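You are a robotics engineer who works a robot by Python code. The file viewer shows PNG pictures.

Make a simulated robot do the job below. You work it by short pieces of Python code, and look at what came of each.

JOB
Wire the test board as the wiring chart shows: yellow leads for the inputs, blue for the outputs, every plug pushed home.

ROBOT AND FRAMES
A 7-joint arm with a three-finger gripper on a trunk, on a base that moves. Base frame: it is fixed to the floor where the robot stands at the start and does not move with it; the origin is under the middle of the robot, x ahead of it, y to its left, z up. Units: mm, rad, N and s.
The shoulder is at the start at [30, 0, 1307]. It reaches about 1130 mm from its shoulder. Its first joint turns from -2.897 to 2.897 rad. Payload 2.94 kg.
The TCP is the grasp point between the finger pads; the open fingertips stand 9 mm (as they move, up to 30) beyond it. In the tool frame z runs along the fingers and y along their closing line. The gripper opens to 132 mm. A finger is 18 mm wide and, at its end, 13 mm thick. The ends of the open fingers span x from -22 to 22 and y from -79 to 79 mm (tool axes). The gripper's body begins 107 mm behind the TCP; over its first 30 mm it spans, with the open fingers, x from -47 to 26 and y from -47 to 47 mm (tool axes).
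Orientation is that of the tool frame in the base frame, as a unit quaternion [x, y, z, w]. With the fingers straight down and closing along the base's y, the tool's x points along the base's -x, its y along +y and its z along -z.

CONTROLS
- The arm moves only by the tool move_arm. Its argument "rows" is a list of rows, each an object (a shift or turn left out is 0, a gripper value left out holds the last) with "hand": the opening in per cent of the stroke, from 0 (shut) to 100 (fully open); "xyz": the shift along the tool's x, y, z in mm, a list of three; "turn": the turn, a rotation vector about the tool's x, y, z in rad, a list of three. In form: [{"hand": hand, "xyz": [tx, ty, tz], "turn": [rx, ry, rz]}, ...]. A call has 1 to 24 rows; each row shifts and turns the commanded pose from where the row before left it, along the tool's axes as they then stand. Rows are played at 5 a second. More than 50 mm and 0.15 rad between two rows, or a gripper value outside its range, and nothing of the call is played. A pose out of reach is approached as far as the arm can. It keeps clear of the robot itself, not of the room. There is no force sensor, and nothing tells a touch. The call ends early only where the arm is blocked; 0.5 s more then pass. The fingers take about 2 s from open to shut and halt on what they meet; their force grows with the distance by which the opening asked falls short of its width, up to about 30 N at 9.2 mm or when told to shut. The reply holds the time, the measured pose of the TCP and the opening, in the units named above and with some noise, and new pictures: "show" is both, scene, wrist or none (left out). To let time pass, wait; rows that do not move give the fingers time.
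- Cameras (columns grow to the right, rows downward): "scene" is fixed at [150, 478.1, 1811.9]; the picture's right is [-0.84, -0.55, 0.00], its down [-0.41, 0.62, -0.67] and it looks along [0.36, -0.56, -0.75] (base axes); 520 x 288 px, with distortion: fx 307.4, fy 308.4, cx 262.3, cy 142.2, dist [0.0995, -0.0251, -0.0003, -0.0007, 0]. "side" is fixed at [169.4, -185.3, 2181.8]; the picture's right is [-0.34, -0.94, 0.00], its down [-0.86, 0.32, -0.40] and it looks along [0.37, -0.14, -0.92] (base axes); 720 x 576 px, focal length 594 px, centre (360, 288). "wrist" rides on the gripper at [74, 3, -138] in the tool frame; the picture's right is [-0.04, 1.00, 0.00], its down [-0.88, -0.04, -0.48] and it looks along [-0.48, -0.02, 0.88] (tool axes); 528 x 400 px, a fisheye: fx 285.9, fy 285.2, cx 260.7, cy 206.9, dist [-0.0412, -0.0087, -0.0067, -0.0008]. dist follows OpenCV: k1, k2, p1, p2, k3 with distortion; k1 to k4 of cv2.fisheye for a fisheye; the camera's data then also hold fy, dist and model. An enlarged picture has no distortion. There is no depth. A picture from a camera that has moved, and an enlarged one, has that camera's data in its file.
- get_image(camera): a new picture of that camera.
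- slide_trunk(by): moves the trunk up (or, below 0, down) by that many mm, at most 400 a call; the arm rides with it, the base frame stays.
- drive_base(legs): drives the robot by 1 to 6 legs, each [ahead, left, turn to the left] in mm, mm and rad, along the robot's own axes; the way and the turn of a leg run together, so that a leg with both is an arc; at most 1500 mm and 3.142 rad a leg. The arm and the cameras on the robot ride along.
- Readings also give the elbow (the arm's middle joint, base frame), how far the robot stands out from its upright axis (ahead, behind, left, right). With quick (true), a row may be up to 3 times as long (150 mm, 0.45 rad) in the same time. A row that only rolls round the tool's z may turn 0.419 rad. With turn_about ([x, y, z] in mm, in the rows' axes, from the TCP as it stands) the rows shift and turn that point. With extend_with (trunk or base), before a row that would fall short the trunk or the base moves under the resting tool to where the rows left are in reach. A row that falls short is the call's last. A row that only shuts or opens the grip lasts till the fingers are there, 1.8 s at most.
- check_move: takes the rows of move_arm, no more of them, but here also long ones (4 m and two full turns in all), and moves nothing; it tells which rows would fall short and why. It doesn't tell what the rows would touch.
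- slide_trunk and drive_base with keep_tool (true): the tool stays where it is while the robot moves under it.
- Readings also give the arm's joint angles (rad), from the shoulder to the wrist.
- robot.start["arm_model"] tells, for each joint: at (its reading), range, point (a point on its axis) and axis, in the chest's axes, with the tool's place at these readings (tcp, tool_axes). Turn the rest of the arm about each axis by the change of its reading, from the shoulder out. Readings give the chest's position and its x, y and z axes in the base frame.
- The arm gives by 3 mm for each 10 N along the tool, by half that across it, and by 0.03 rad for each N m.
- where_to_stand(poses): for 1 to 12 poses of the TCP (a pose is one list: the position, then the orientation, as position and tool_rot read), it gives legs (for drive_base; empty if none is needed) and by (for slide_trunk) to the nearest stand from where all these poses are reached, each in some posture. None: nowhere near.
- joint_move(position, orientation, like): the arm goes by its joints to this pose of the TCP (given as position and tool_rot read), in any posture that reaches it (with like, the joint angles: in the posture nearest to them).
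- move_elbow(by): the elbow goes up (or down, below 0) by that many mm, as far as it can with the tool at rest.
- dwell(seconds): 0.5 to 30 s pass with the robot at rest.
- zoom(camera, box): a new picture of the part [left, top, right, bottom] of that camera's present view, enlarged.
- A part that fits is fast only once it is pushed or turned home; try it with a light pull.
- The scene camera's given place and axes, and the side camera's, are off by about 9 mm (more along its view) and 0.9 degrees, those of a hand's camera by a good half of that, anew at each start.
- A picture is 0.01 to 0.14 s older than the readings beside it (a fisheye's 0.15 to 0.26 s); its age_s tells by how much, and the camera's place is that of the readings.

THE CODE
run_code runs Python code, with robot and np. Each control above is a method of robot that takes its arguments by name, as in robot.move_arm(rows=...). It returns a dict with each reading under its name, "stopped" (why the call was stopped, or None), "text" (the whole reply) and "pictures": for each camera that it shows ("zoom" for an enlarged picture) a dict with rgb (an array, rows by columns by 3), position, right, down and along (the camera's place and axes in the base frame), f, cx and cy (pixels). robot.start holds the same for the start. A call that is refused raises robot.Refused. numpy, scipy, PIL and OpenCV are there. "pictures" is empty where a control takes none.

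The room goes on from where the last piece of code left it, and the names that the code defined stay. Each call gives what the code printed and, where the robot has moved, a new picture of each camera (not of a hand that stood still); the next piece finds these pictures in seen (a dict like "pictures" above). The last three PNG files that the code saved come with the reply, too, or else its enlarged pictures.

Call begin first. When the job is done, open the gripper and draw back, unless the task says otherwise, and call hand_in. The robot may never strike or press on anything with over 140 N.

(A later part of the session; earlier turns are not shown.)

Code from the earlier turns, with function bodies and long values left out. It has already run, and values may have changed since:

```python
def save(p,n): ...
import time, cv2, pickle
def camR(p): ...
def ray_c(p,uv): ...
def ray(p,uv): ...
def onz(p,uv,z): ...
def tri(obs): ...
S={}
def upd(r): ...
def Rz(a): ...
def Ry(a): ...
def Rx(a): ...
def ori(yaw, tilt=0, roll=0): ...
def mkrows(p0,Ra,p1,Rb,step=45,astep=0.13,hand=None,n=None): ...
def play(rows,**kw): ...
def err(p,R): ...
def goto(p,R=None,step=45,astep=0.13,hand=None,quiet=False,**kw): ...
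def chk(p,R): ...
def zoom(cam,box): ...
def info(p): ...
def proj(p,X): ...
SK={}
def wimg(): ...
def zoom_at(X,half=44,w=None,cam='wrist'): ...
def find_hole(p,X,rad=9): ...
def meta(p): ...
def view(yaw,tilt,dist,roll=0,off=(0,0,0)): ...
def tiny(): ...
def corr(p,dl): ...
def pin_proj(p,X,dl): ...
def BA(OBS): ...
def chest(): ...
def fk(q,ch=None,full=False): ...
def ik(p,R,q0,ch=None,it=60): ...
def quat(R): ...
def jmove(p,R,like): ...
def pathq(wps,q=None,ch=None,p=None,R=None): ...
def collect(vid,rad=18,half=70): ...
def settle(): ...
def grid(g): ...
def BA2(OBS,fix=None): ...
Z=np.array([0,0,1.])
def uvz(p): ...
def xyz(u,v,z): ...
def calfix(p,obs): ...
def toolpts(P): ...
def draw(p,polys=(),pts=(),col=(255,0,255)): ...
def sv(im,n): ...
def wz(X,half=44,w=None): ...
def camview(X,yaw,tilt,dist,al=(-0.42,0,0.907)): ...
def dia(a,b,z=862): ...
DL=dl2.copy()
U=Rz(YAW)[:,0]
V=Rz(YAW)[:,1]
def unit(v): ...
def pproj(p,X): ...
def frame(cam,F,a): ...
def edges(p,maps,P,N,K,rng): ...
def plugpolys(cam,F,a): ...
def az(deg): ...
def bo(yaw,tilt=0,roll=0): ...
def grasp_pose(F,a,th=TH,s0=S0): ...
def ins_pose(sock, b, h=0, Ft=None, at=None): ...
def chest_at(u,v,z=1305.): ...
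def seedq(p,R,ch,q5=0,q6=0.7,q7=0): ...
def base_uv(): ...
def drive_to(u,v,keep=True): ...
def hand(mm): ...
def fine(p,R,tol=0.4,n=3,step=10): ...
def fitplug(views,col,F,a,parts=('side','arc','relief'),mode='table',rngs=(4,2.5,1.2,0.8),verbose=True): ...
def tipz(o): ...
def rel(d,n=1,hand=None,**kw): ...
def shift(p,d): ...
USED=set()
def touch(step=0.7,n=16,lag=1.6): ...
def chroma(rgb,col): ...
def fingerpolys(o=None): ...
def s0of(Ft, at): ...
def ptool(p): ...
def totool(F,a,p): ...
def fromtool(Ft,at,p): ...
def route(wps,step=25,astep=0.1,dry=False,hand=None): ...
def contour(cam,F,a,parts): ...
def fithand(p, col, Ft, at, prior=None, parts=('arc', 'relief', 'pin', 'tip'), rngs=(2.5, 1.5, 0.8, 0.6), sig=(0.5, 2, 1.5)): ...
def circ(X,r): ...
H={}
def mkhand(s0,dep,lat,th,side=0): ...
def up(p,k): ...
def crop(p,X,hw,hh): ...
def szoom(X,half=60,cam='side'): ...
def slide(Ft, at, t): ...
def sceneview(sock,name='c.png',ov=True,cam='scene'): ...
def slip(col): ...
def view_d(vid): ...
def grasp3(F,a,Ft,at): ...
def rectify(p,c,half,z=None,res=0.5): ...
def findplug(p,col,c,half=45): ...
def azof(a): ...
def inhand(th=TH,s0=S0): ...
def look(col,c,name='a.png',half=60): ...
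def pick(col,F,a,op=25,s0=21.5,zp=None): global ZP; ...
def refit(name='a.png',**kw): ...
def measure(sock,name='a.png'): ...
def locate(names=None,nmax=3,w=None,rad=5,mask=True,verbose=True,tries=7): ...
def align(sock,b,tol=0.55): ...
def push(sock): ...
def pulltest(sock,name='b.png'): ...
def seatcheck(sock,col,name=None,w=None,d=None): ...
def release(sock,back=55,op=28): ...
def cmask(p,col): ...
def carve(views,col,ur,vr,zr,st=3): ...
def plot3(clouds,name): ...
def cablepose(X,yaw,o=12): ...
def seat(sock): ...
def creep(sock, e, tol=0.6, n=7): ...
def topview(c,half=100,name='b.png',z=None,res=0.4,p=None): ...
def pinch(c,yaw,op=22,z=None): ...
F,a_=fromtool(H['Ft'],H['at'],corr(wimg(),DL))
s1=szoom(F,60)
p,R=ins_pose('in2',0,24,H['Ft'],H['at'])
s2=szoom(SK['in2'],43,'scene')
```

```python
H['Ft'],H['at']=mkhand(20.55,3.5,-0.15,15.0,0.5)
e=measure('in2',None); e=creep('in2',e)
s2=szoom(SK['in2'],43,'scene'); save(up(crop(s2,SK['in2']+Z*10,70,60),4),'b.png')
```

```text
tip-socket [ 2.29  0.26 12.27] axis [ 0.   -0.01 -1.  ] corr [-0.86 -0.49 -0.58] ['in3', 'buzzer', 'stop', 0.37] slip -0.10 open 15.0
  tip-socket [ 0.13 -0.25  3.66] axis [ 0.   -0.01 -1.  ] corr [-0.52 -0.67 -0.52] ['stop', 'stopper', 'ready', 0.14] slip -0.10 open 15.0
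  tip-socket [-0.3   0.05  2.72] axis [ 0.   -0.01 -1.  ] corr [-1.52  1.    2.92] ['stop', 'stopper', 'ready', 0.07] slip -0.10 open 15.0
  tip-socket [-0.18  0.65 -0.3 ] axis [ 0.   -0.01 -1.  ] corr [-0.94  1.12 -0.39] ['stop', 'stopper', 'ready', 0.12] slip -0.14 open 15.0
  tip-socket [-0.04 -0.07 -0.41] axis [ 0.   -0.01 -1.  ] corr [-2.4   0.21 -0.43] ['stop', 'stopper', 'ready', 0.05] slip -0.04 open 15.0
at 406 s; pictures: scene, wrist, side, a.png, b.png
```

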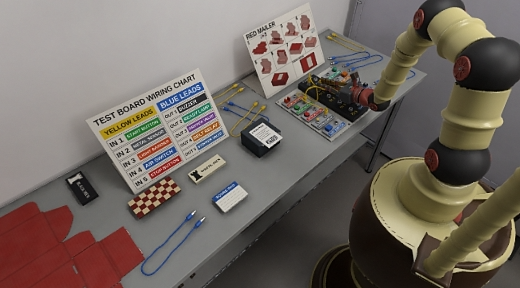

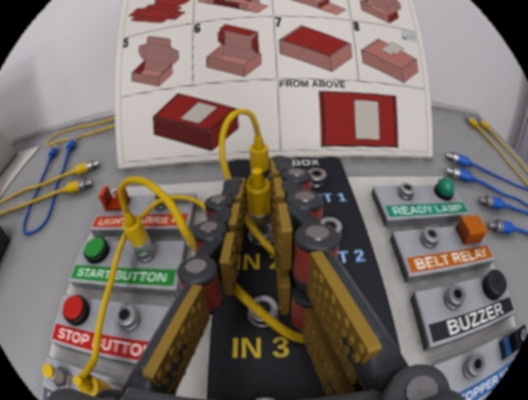

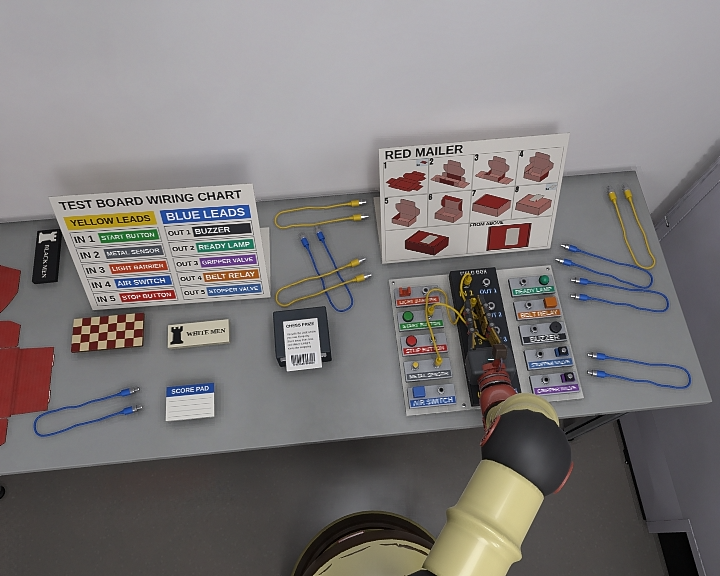

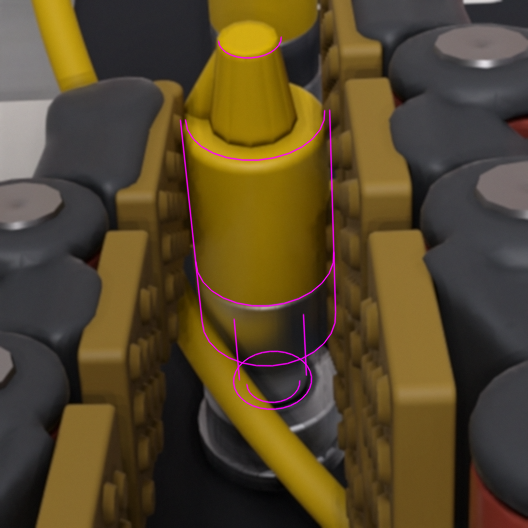

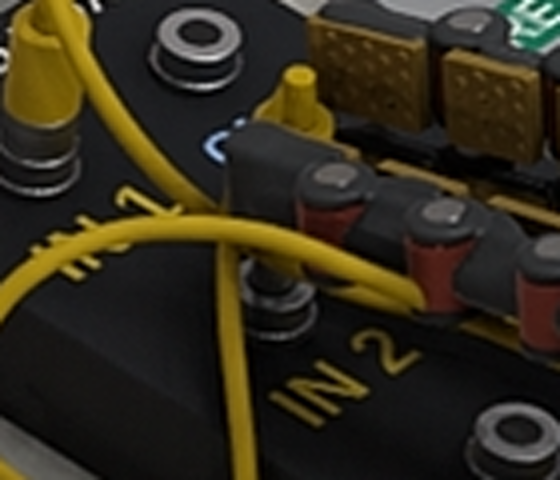

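```python
def push(sock):
    z0=H['e'][2]; rel(-Z*4); rel(-Z*(z0+3.0)); e=measure(sock,'a.png'); H['cmd']=-7
    if e[2]>-2.5: print('NOT ENTERED'); return False
    rel(-Z*14.5,5); settle(); e=measure(sock,'b.png'); H['cmd']=-21.5; H['seat']=e
    return e[2]<-10
print(push('in2'))
```

```text
tip-socket [ 0.15 -0.09 -2.75] axis [ 0.01 -0.01 -1.  ] corr [-1.6   2.34 -0.02] ['in3', 'stopper', 'stop', 0.16] slip -0.01 open 15.0
  tip-socket [  2.05  -0.75 -10.72] axis [ 0.03 -0.   -1.  ] corr [-0.59  0.5  -0.33] ['in3', 'stopper', 'stop', 0.13] slip 0.22 open 15.0
True
at 409 s; pictures: scene, wrist, side, a.png, b.png
```

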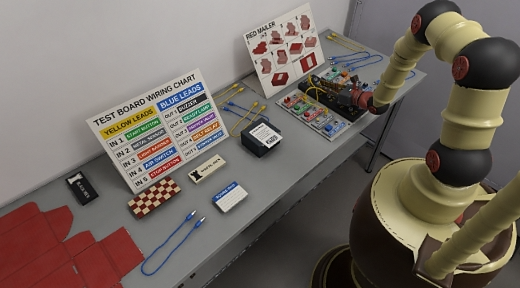

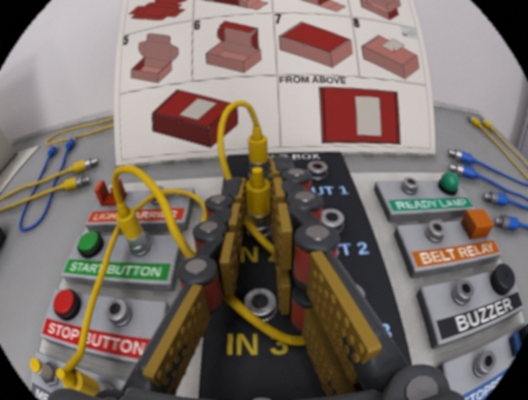

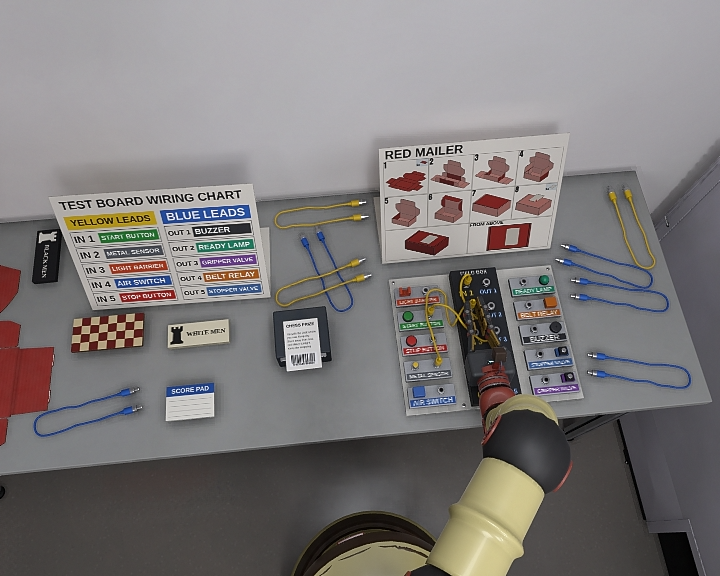

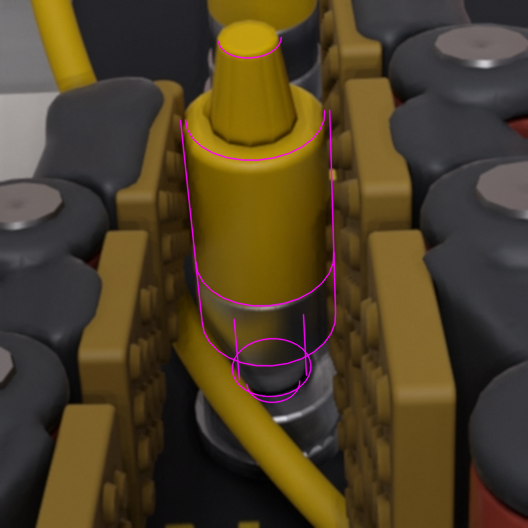

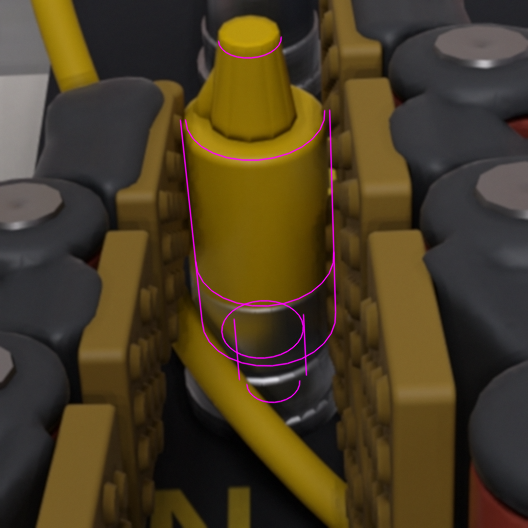

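```python
rel(Z*9,3); upd(robot.move_arm(rows=[{'hand':hand(22)}])); settle(); USED.add('in2'); g=seatcheck('in2','y','a.png')
def regrip(sock,s0=25,dep=5):
    w=corr(wimg(),DL); d=locate(w=w,verbose=False); t,R=ptool(w); Ft,at=mkhand(s0,dep,-0.3,15)
    mv=SK[sock]+Z*max(g,0)-(t+d+R@Ft); print('move',uvz(mv)); rel(mv,2); upd(robot.move_arm(rows=[{'hand':0}])); settle()
    w=corr(wimg(),DL); d=locate(w=w,verbose=False); H['Ft'],H['at']=totool(SK[sock]+Z*max(g,0),-Z,shift(w,d)); print(s0of(H['Ft'],H['at']),S['o'])
    return measure(sock,None)
e=regrip('in2'); rel(-Z*9,3); settle(); e=measure('in2','b.png')
```

```text
in2 collar gap 1.18 ['in3', 'stopper', 'stop', 0.1]
move [ 0.54 -0.25  6.12]
[24.5   4.92 -0.89] 14.5
  tip-socket [-0.   -0.01 -9.68] axis [ 0. -0. -1.] corr [-1.06  0.85 -0.16] ['in3', 'stopper', 'stop', 0.07] slip 0.17 open 14.5
  tip-socket [ 0.04 -0.63 -9.95] axis [ 0.02 -0.   -1.  ] corr [-0.64 -0.14 -0.33] ['in3', 'stopper', 'stop', 0.08] slip -0.02 open 14.3
at 414 s; pictures: scene, wrist, side, a.png, b.png
```

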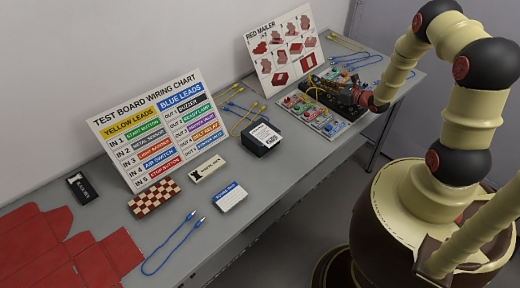

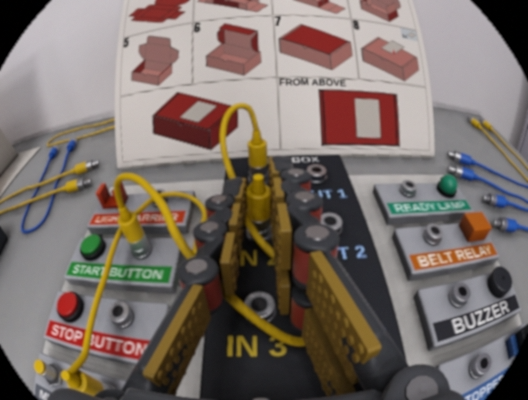

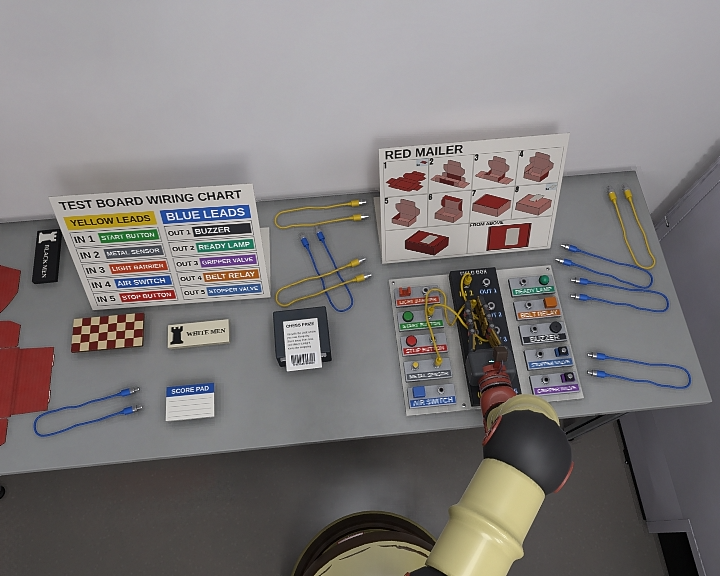

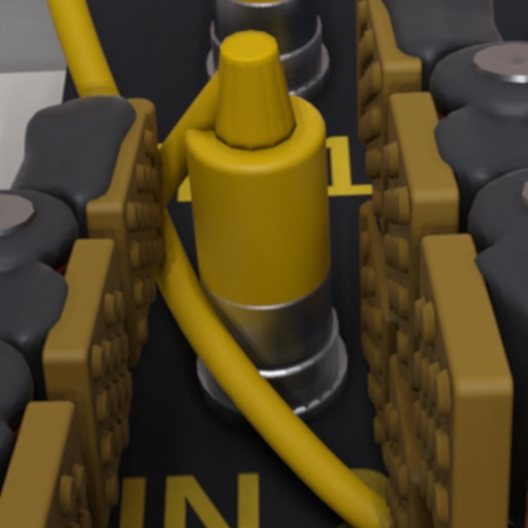

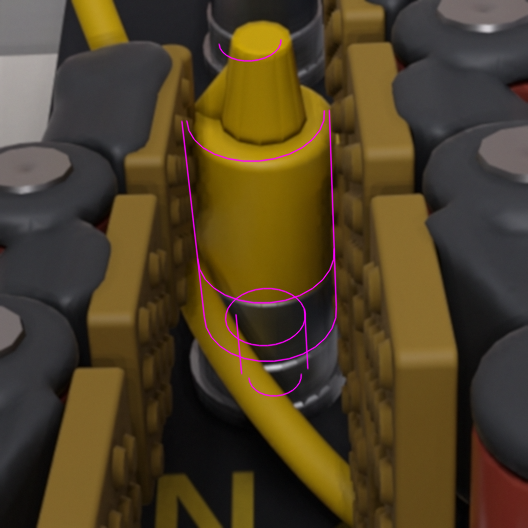

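```python
rel(Z*8,3); upd(robot.move_arm(rows=[{'hand':hand(26)}])); rel(-S['R'][:,2]*35,3); settle(); g=seatcheck('in2','y','a.png')
s2=szoom(SK['in2'],43,'scene'); k=up(crop(s2,SK['in2']+Z*12,55,50),5); sv(draw(k,plugpolys(k['position'],SK['in2'],-Z)),'b.png'); save(k,'c.png')
```

```text
in2 collar gap 0.50 ['in4', 'stopper', 'stop', 0.06]
at 418 s; pictures: scene, wrist, side, a.png, b.png, c.png
```

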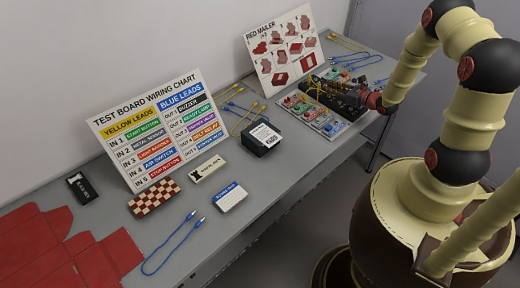

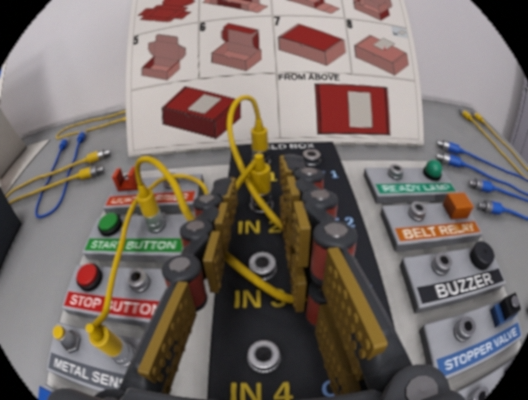

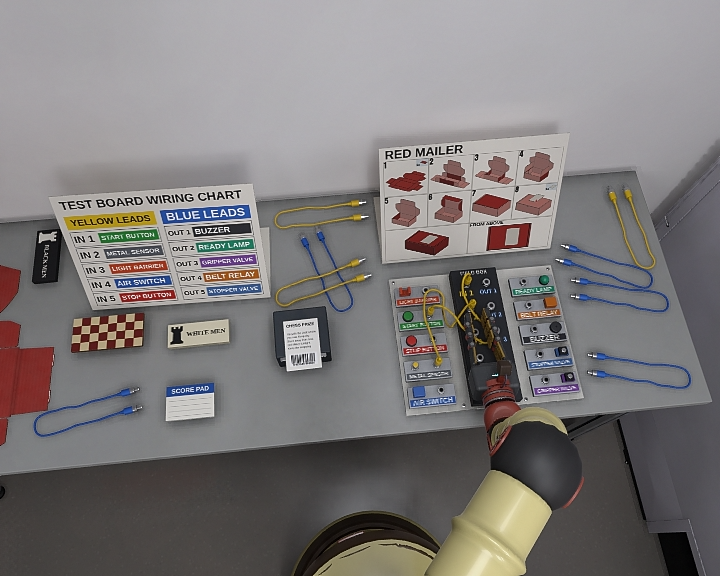

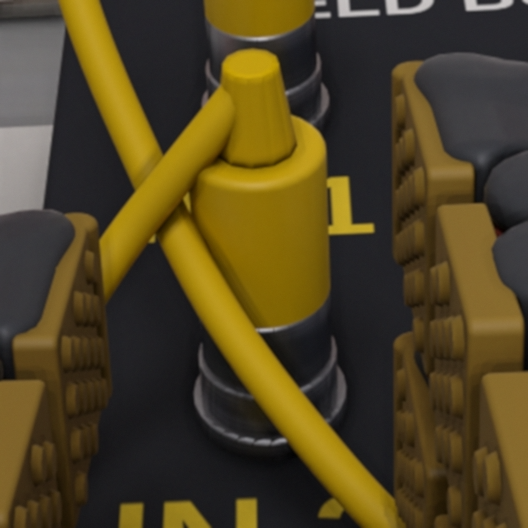

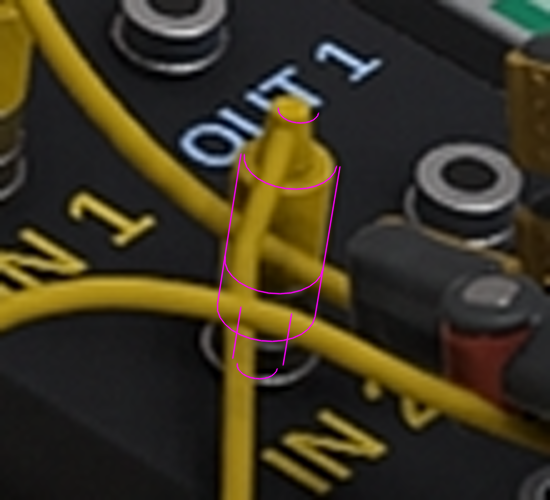

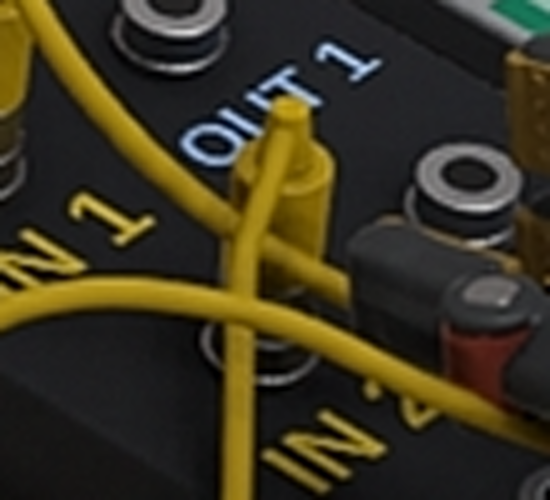

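```python
upd(robot.move_arm(rows=[{'hand':hand(21)}]))
def regrip(sock,s0=22.3,dep=5,g=0):
    for i in range(2):
        w=corr(wimg(),DL); d=locate(w=w,verbose=False); t,R=ptool(w); Ft,at=mkhand(s0,dep-1.5,-0.3,15)
        mv=SK[sock]+Z*g-(t+d+R@Ft); print('move',uvz(mv))
        if np.linalg.norm(mv)>0.8: rel(mv,max(2,int(np.linalg.norm(mv)/6)))
    upd(robot.move_arm(rows=[{'hand':0}])); settle()
    w=corr(wimg(),DL); d=locate(w=w,verbose=False); H['Ft'],H['at']=totool(SK[sock]+Z*g,-Z,shift(w,d)); print(s0of(H['Ft'],H['at']),S['o'])
    return measure(sock,'a.png')
e=regrip('in2',g=0.4)
for dz in (6,3,3):
    rel(-Z*dz,2); e=measure('in2','b.png')
```

```text
move [ 32.61  -0.48 -10.04]
move [ 3.72  0.57 -1.12]
[23.65  6.87 -0.72] 14.9
  tip-socket [  0.    -0.01 -10.49] axis [ 0. -0. -1.] corr [-0.1  -0.4   0.07] ['in3', 'stopper', 'stop', 0.05] slip -0.40 open 14.9
  tip-socket [-0.09 -0.06 -9.81] axis [ 0.01 -0.   -1.  ] corr [-0.16 -0.13  0.17] ['in3', 'stopper', 'stop', 0.08] slip -0.43 open 14.9
  tip-socket [  0.09  -0.19 -10.46] axis [ 0.02 -0.01 -1.  ] corr [-0.87  1.05 -0.36] ['in3', 'stopper', 'stop', 0.12] slip -0.51 open 14.9
  tip-socket [  0.32  -0.3  -11.14] axis [ 0.03 -0.01 -1.  ] corr [-1.8   1.    0.45] ['in3', 'stopper', 'stop', 0.19] slip -1.17 open 14.9
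at 425 s; pictures: scene, wrist, side, a.png, b.png
```

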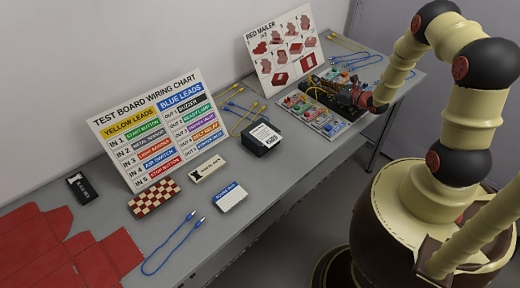

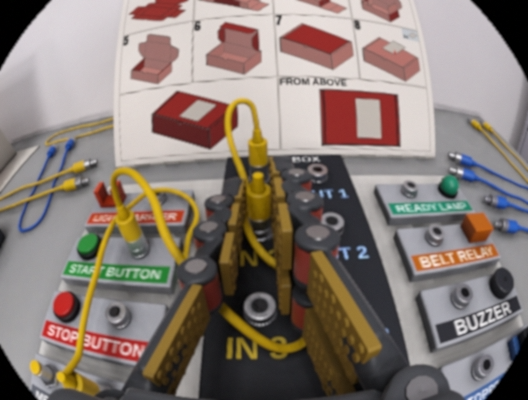

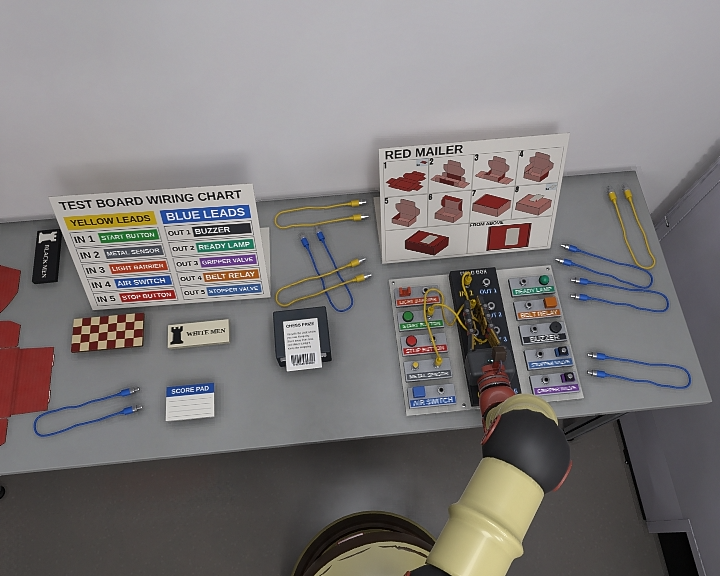

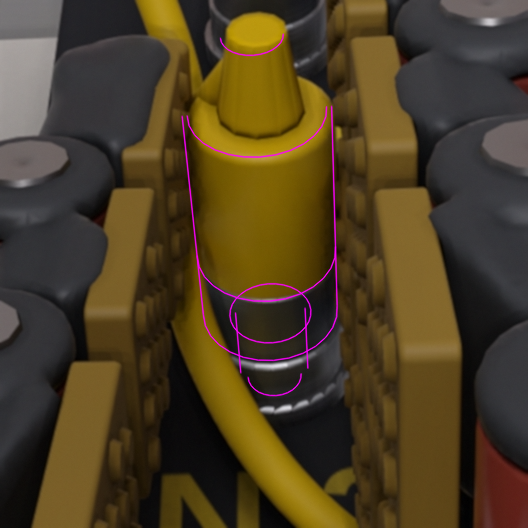

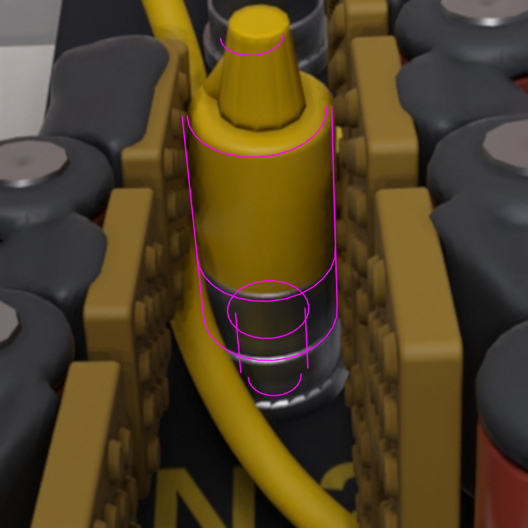

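```python
for dz in (11,2,2):
    rel(Z*dz,3); e=measure('in2','b.png'); print('   true depth about %.2f'%(e[2]-slip('y')))
```

```text
tip-socket [  0.51  -0.44 -12.33] axis [ 0. -0. -1.] corr [-2.01  0.08 -2.1 ] ['in3', 'stopper', 'stop', 0.15] slip -1.39 open 14.9
   true depth about -10.94
  tip-socket [  0.34  -0.27 -11.71] axis [-0.01 -0.   -1.  ] corr [-0.92  0.85 -1.3 ] ['in3', 'stopper', 'stop', 0.1] slip -1.41 open 14.9
   true depth about -10.30
  tip-socket [  0.33  -0.32 -10.59] axis [-0.01 -0.   -1.  ] corr [-0.91  0.74 -2.17] ['in3', 'stopper', 'stop', 0.06] slip -1.41 open 14.9
   true depth about -9.18
at 427 s; pictures: scene, wrist, side, b.png
```

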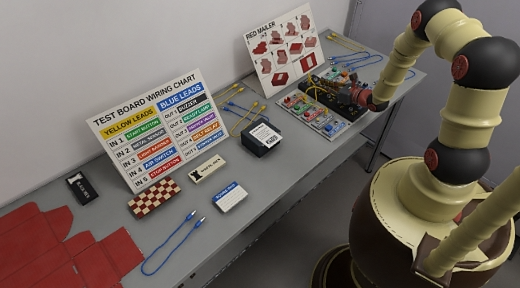

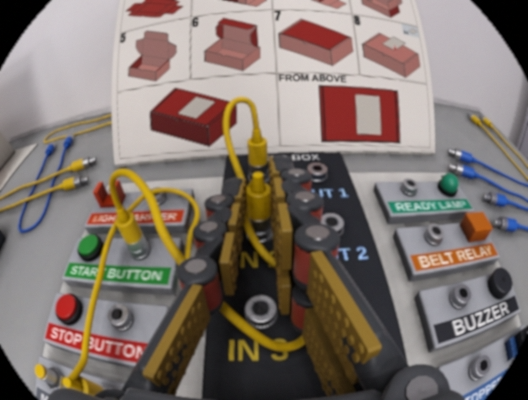

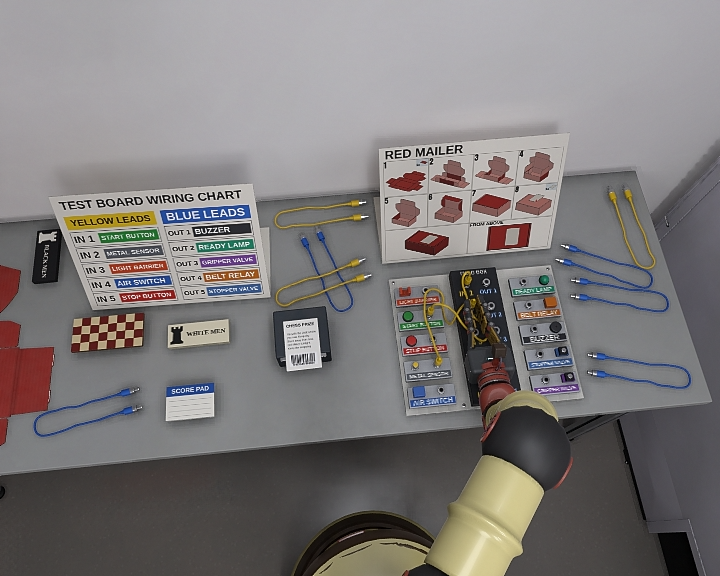

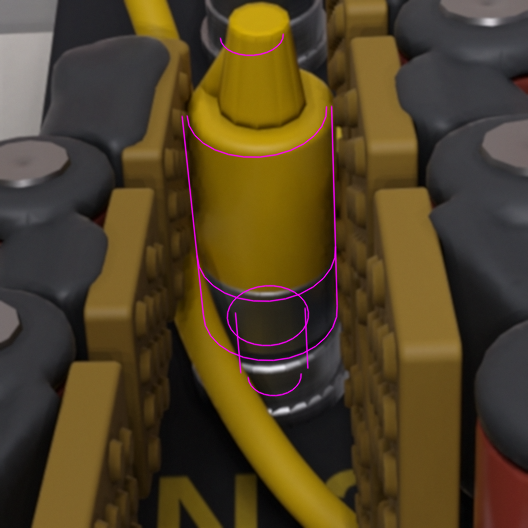

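```python
rel(-Z*14,4); settle(); e=measure('in2','b.png'); print('   true depth about %.2f'%(e[2]-slip('y')))
rel(Z*7.5,3); release('in2')
```

```text
tip-socket [  0.83  -0.52 -11.8 ] axis [ 0.01 -0.   -1.  ] corr [-0.29 -0.7  -0.48] ['in3', 'stopper', 'stop', 0.08] slip -1.43 open 14.9
   true depth about -10.37
in2 collar gap 1.13 ['in4', 'stopper', 'stop', 0.07]
at 434 s; pictures: scene, wrist, side, b.png, c.png
```

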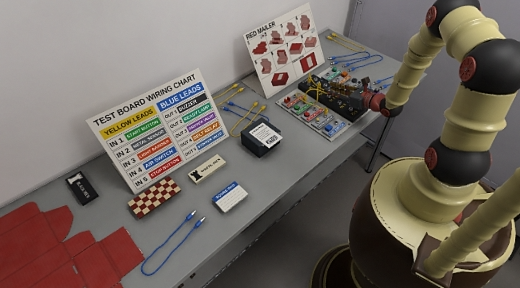

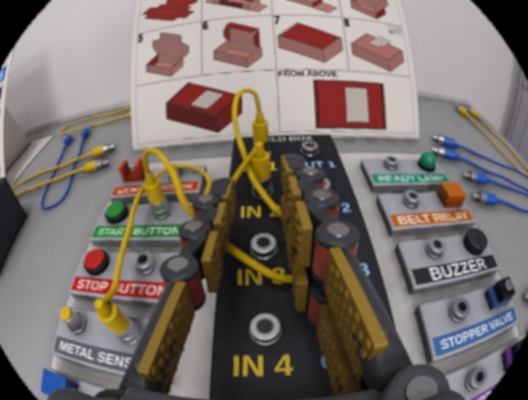

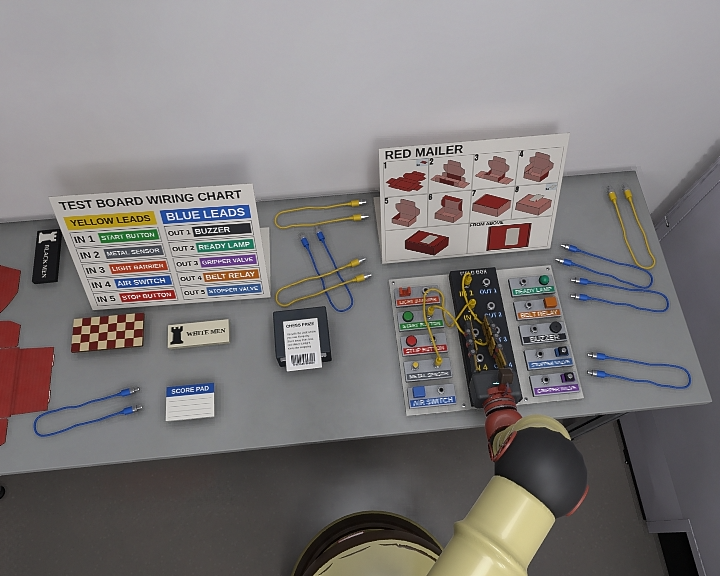

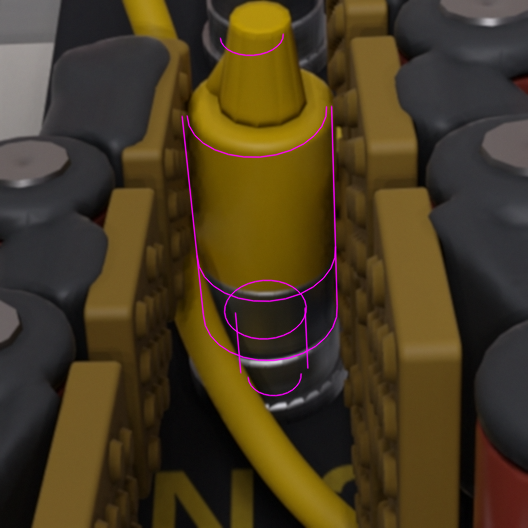

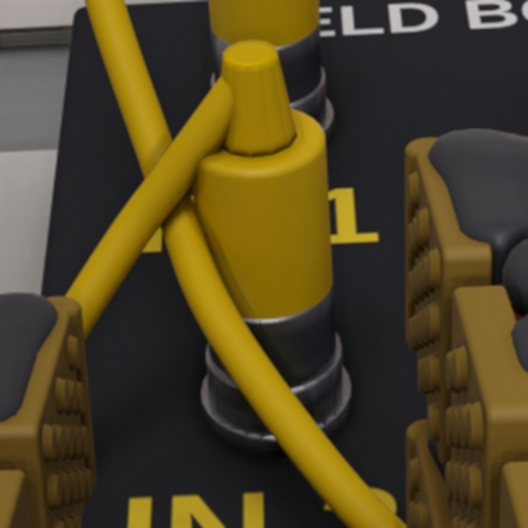

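```python
def seatfit(socks,col,views):
    out={}
    for s_ in socks:
        print(s_,end=' '); F,a=fitplug([v[s_] for v in views],col,SK[s_],-Z,parts=('side','arc','relief'),mode='free',rngs=(1.8,1.2,0.8,0.6),verbose=False)
        print('collar',uvz(F-SK[s_]),'top leans (deg)',np.degrees(uvz(-a))[:2]); out[s_]=(F,a)
    return out
def grab(socks):
    w=corr(wimg(),DL); d=locate(w=w,nmax=4,verbose=False); return {s_:shift(wz(SK[s_]+Z*15,max(22,286*30/np.linalg.norm(SK[s_]-w['position'])),w),d) for s_ in socks}
SS=['in1','in2','start','metal']
route([(S['p']+xyz(-30,0,70),S['R']),(xyz(540,-400,1030),bo(-180,-65))],hand=hand(90)); settle(); v1=grab(SS)
route([(xyz(570,-330,1080),bo(-120,-30)),(xyz(600,-270,1100),bo(0,0)),(xyz(640,-260,1040),bo(90,-60))],step=40,astep=0.15); settle(); v2=grab(SS)
o=seatfit(SS,'y',[v1,v2])
def tile(ims,n=4,sz=260): 
    ims=[cv2.resize(i,(sz,sz),interpolation=cv2.INTER_AREA) for i in ims]; ims+=[np.zeros_like(ims[0])]*(-len(ims)%n)
    return np.vstack([np.hstack(ims[i:i+n]) for i in range(0,len(ims),n)])
sv(tile([draw(v[s_],plugpolys(v[s_]['position'],SK[s_],-Z)) for v in (v1,v2) for s_ in SS],4,300),'a.png')
```

```text
path: ik err 0.0000 margins [1.78 1.36 0.54 0.62 0.57 0.83 2.75] min|q6| 0.95 end [ 1.04 -0.1   1.02  1.95  2.23  0.95  0.25]
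at [ 539.98 -401.75 1030.1 ] err [ 0.02  1.75 -0.1 ] [0.12 0.12 0.19] open 90.0 q [ 1.04 -0.1   1.01  1.95  2.23  0.95  0.25]
path: ik err 0.0000 margins [1.81 1.38 0.69 0.62 0.74 0.73 1.94] min|q6| 0.77 end [ 0.02  0.53  0.44  1.55 -1.08  1.27 -0.63]
at [ 640.75 -256.85 1040.1 ] err [-0.75 -3.15 -0.1 ] [ 0.09 -0.14  0.05] open 90.0 q [ 0.02  0.52  0.45  1.55 -1.08  1.28 -0.64]
in1 collar [-0.33  0.08 -0.31] top leans (deg) [ 1.16 -0.48]
in2 collar [ 0.24 -0.17 -0.12] top leans (deg) [3.47 1.25]
start collar [-0.4  -0.54 -0.14] top leans (deg) [ 0.26 -0.01]
metal collar [-0.7  -0.41 -0.18] top leans (deg) [3.07 0.15]
at 445 s; pictures: scene, wrist, side, a.png
```

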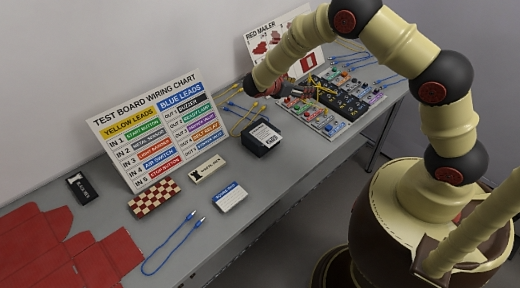

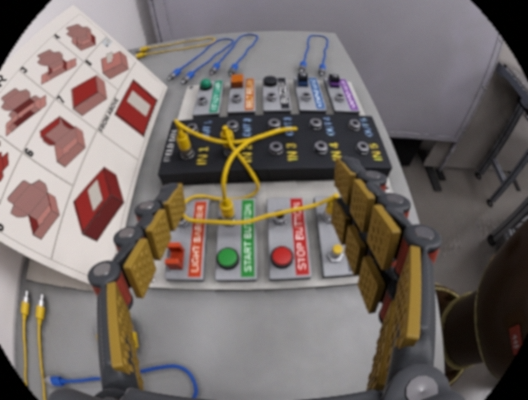

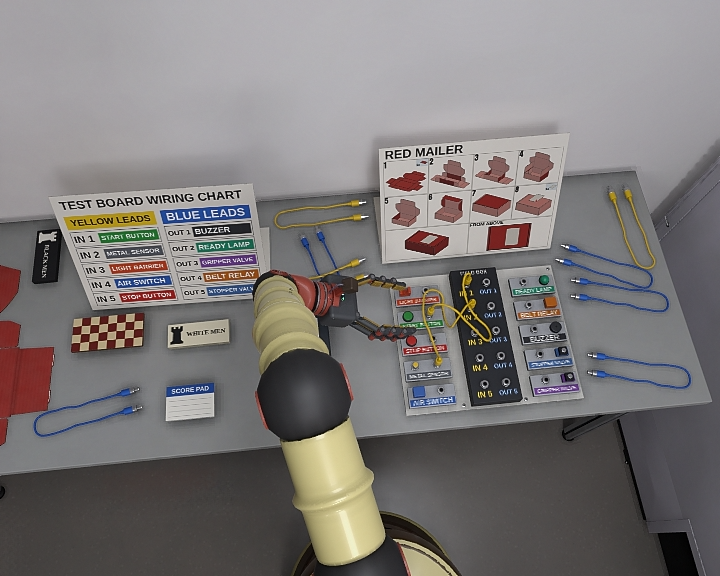

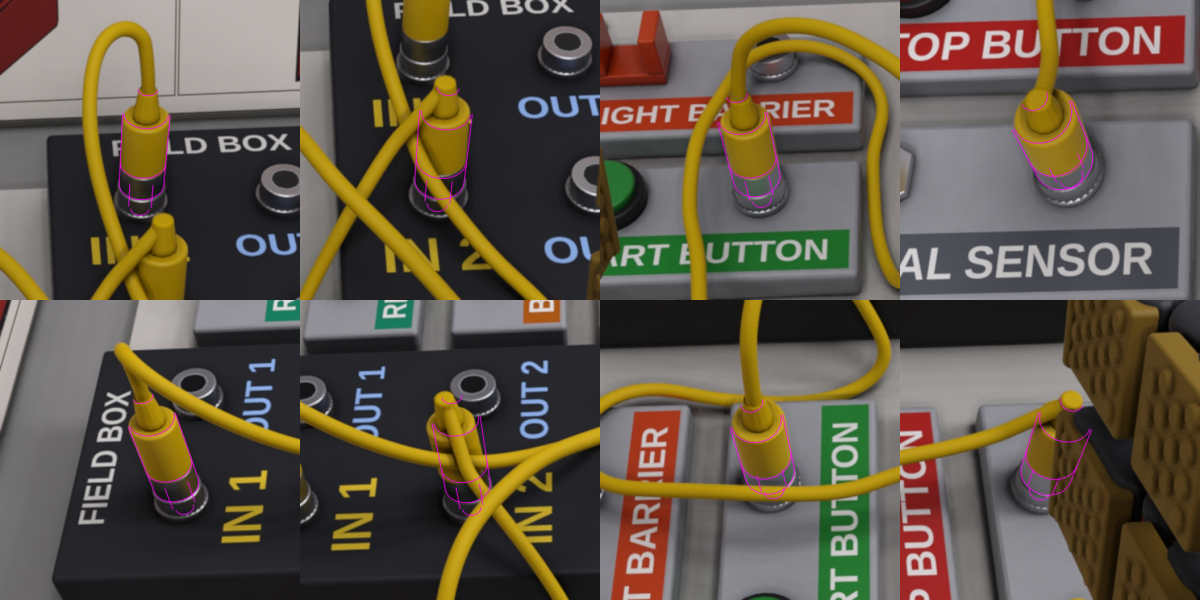

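```python
route([(xyz(600,-270,1100),bo(0,0)),(xyz(570,-330,1080),bo(-120,-30)),(xyz(560,-430,1020),bo(-180,-70))],step=45,astep=0.15,hand=hand(21))
Ft,at=mkhand(22.3,3.5,-0.3,15); p,R=ins_pose('in2',0,0,Ft,at); route([(p-R[:,2]*45+Z*25,R),(p-R[:,2]*35,R)],step=15); settle()
e=regrip('in2',s0=21.5,dep=4)
F_,a_=SK['in2'],unit(-Z-U*0.06-V*0.02); H['Ft'],H['at']=totool(F_,a_,H['b'])
rel(xyz(-2.0,-0.4,-5),2); e=measure('in2','b.png')
```

```text
path: ik err 0.0000 margins [1.77 1.51 0.67 0.69 0.64 0.73 1.94] min|q6| 0.81 end [1.09 0.05 0.98 1.86 2.22 1.07 0.21]
at [ 561.45 -432.02 1019.7 ] err [-1.45  2.02  0.3 ] [-0.18  0.16  0.13] open 21.3 q [1.08 0.06 0.98 1.86 2.23 1.07 0.2 ]
path: ik err 0.0001 margins [1.82 1.63 0.6  0.82 0.5  0.82 2.84] min|q6| 1.13 end [0.99 0.35 1.06 1.57 2.36 1.19 0.12]
at [ 622.74 -441.08  937.2 ] err [ 0.64  0.35 -0.64] [ 0.09  0.09 -0.51] open 21.3 q [1.   0.35 1.06 1.58 2.35 1.2  0.12]
move [33.16 -1.65 -8.59]
move [ 3.13 -0.15 -0.63]
[22.98  4.4   0.82] 15.1
  tip-socket [ -0.     0.   -10.89] axis [ 0. -0. -1.] corr [-0.52 -0.15  0.44] ['in3', 'stopper', 'stop', 0.18] slip -1.37 open 15.1
  tip-socket [ -1.07   0.02 -10.21] axis [-0.04 -0.02 -1.  ] corr [-0.5   0.27  0.61] ['in3', 'stopper', 'stop', 0.13] slip -0.31 open 15.1
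at 461 s; pictures: scene, wrist, side, a.png, b.png
```

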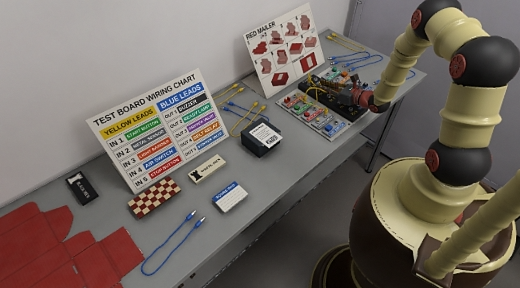

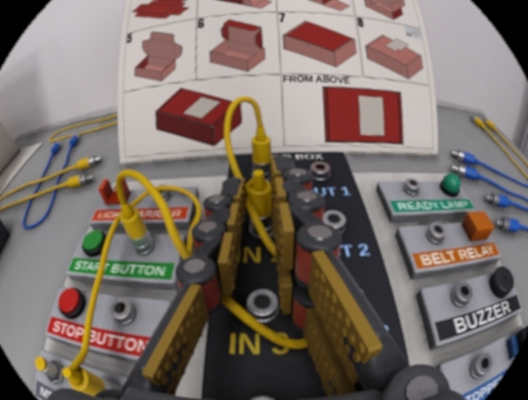

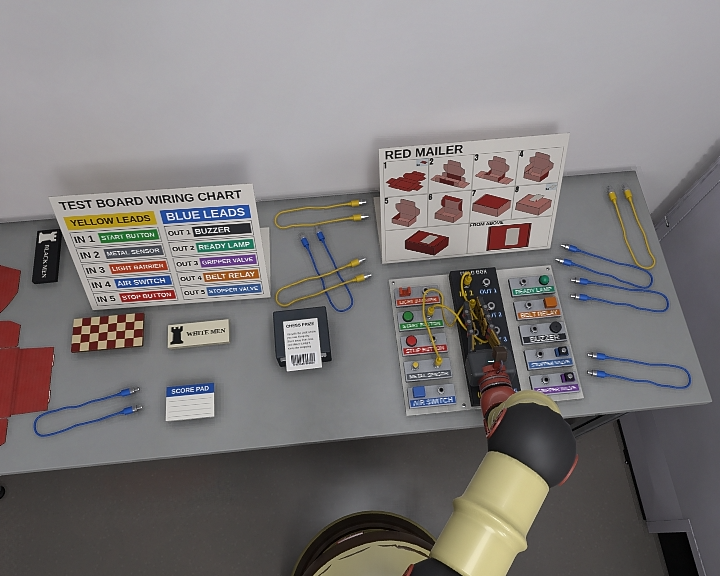

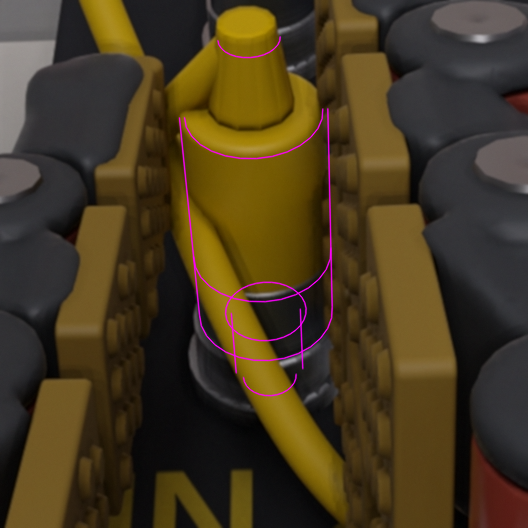

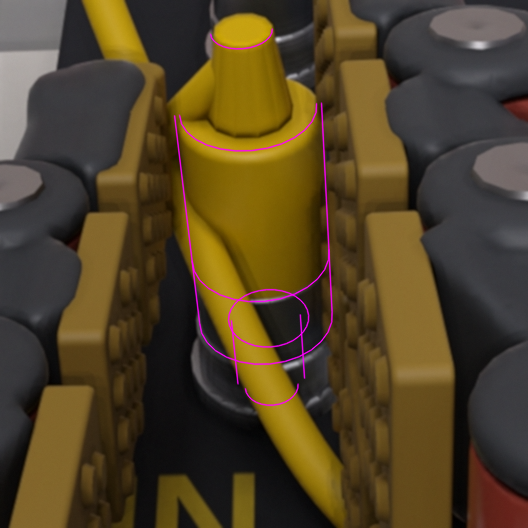

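```python
rel(xyz(-1.8,-0.6,-6),3); settle(); e=measure('in2','b.png')
rel(Z*8,3); release('in2')
```

```text
numpy/_core/fromnumeric.py:3860: RuntimeWarning: Mean of empty slice.
  return _methods._mean(a, axis=axis, dtype=dtype,
numpy/_core/_methods.py:144: RuntimeWarning: invalid value encountered in scalar divide
  ret = ret.dtype.type(ret / rcount)
  tip-socket [ -6.29  -0.86 -11.33] axis [-0.03 -0.03 -1.  ] corr [-1.15  0.58 -0.7 ] ['stop', 'stopper', 'out1', 0.12] slip nan open 2.7
in2 collar gap 0.53 ['in3', 'stopper', 'stop', 0.12]
at 467 s; pictures: scene, wrist, side, b.png, c.png
```

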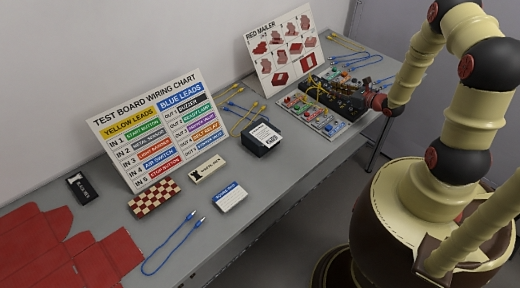

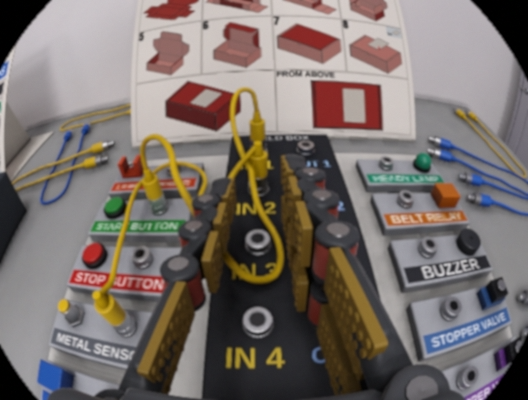

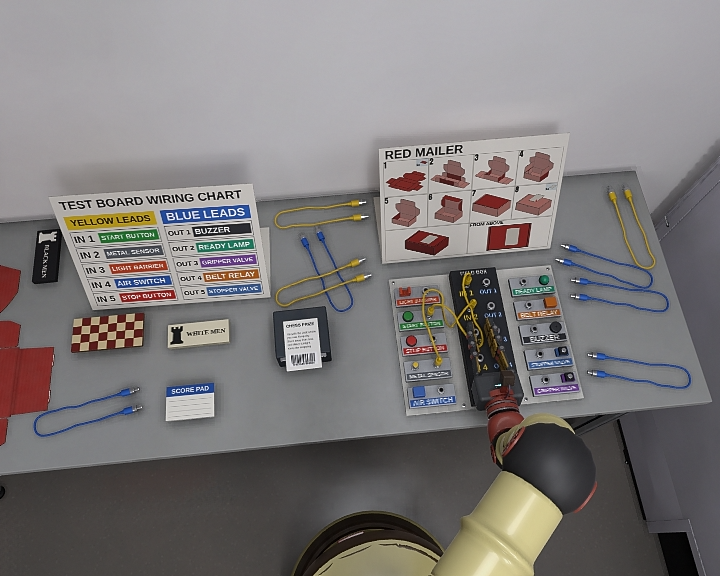

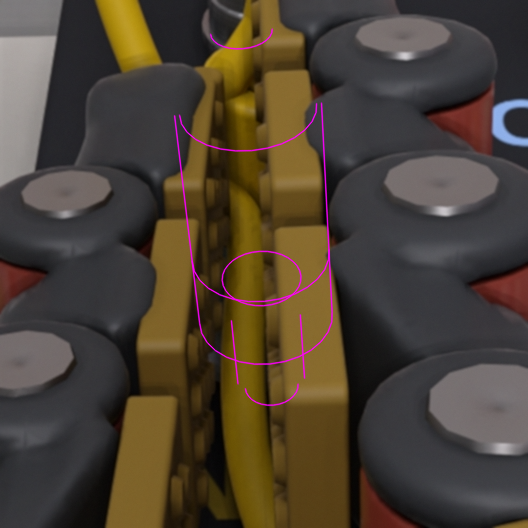

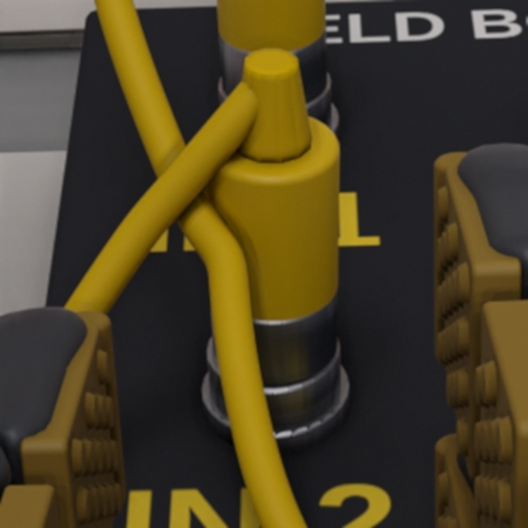

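```python
route([(S['p']+xyz(-20,0,100),S['R']),(xyz(560,-420,1120),bo(-130,-35)),(xyz(520,-480,1160),bo(-30,0))],step=40,astep=0.15,hand=hand(40))
drive_to(30,-760)
route([(xyz(600,-700,1120),bo(30,0)),(xyz(680,-800,1050),bo(80,5))],step=45,astep=0.15); settle()
topview((670,-800),170,res=0.6); print(S['r']['text'])
```

```text
path: ik err 0.0000 margins [1.75 1.53 0.62 0.75 0.57 0.82 1.93] min|q6| 0.89 end [ 0.86  0.14  0.38  1.57  0.    1.05 -0.08]
at [ 520.25 -482.45 1159.6 ] err [-0.25  2.45  0.4 ] [ 0.    0.   -0.13] open 39.7 q [ 0.86  0.13  0.38  1.57  0.    1.05 -0.09]
base [  23.18 -755.85] tool [ 520.55 -485.67 1158.1 ] [-0.28  0.07  0.41  1.64 -0.    1.03  1.06]
path: ik err 0.0000 margins [2.51 1.53 0.86 0.91 2.75 0.99 1.41] min|q6| 0.91 end [ 0.36  0.37  0.44  1.42  0.11  0.92 -1.59]
at [ 679.11 -800.11 1051.6 ] err [ 0.89  0.11 -1.6 ] [-0.12  0.12 -0.06] open 39.7 q [ 0.36  0.35  0.45  1.43  0.11  0.91 -1.59]
Traceback (most recent call last):
  File "code100", line 5, in <module>
    topview((670,-800),170,res=0.6); print(S['r']['text'])
    ~~~~~~~^^^^^^^^^^^^^^^^^^^^^^^^
  File "code84", line 9, in topview
    y=int((c[0]+half-u)/res); im[y,::3]=(255,255,255); cv2.putText(im,str(u),(0,y-1),0,0.35,(255,0,255),1)
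                              ~~^^^^^^^
IndexError: index 566 is out of bounds for axis 0 with size 566
at 488 s; pictures: scene, wrist, side, 1378_zoom.png
```

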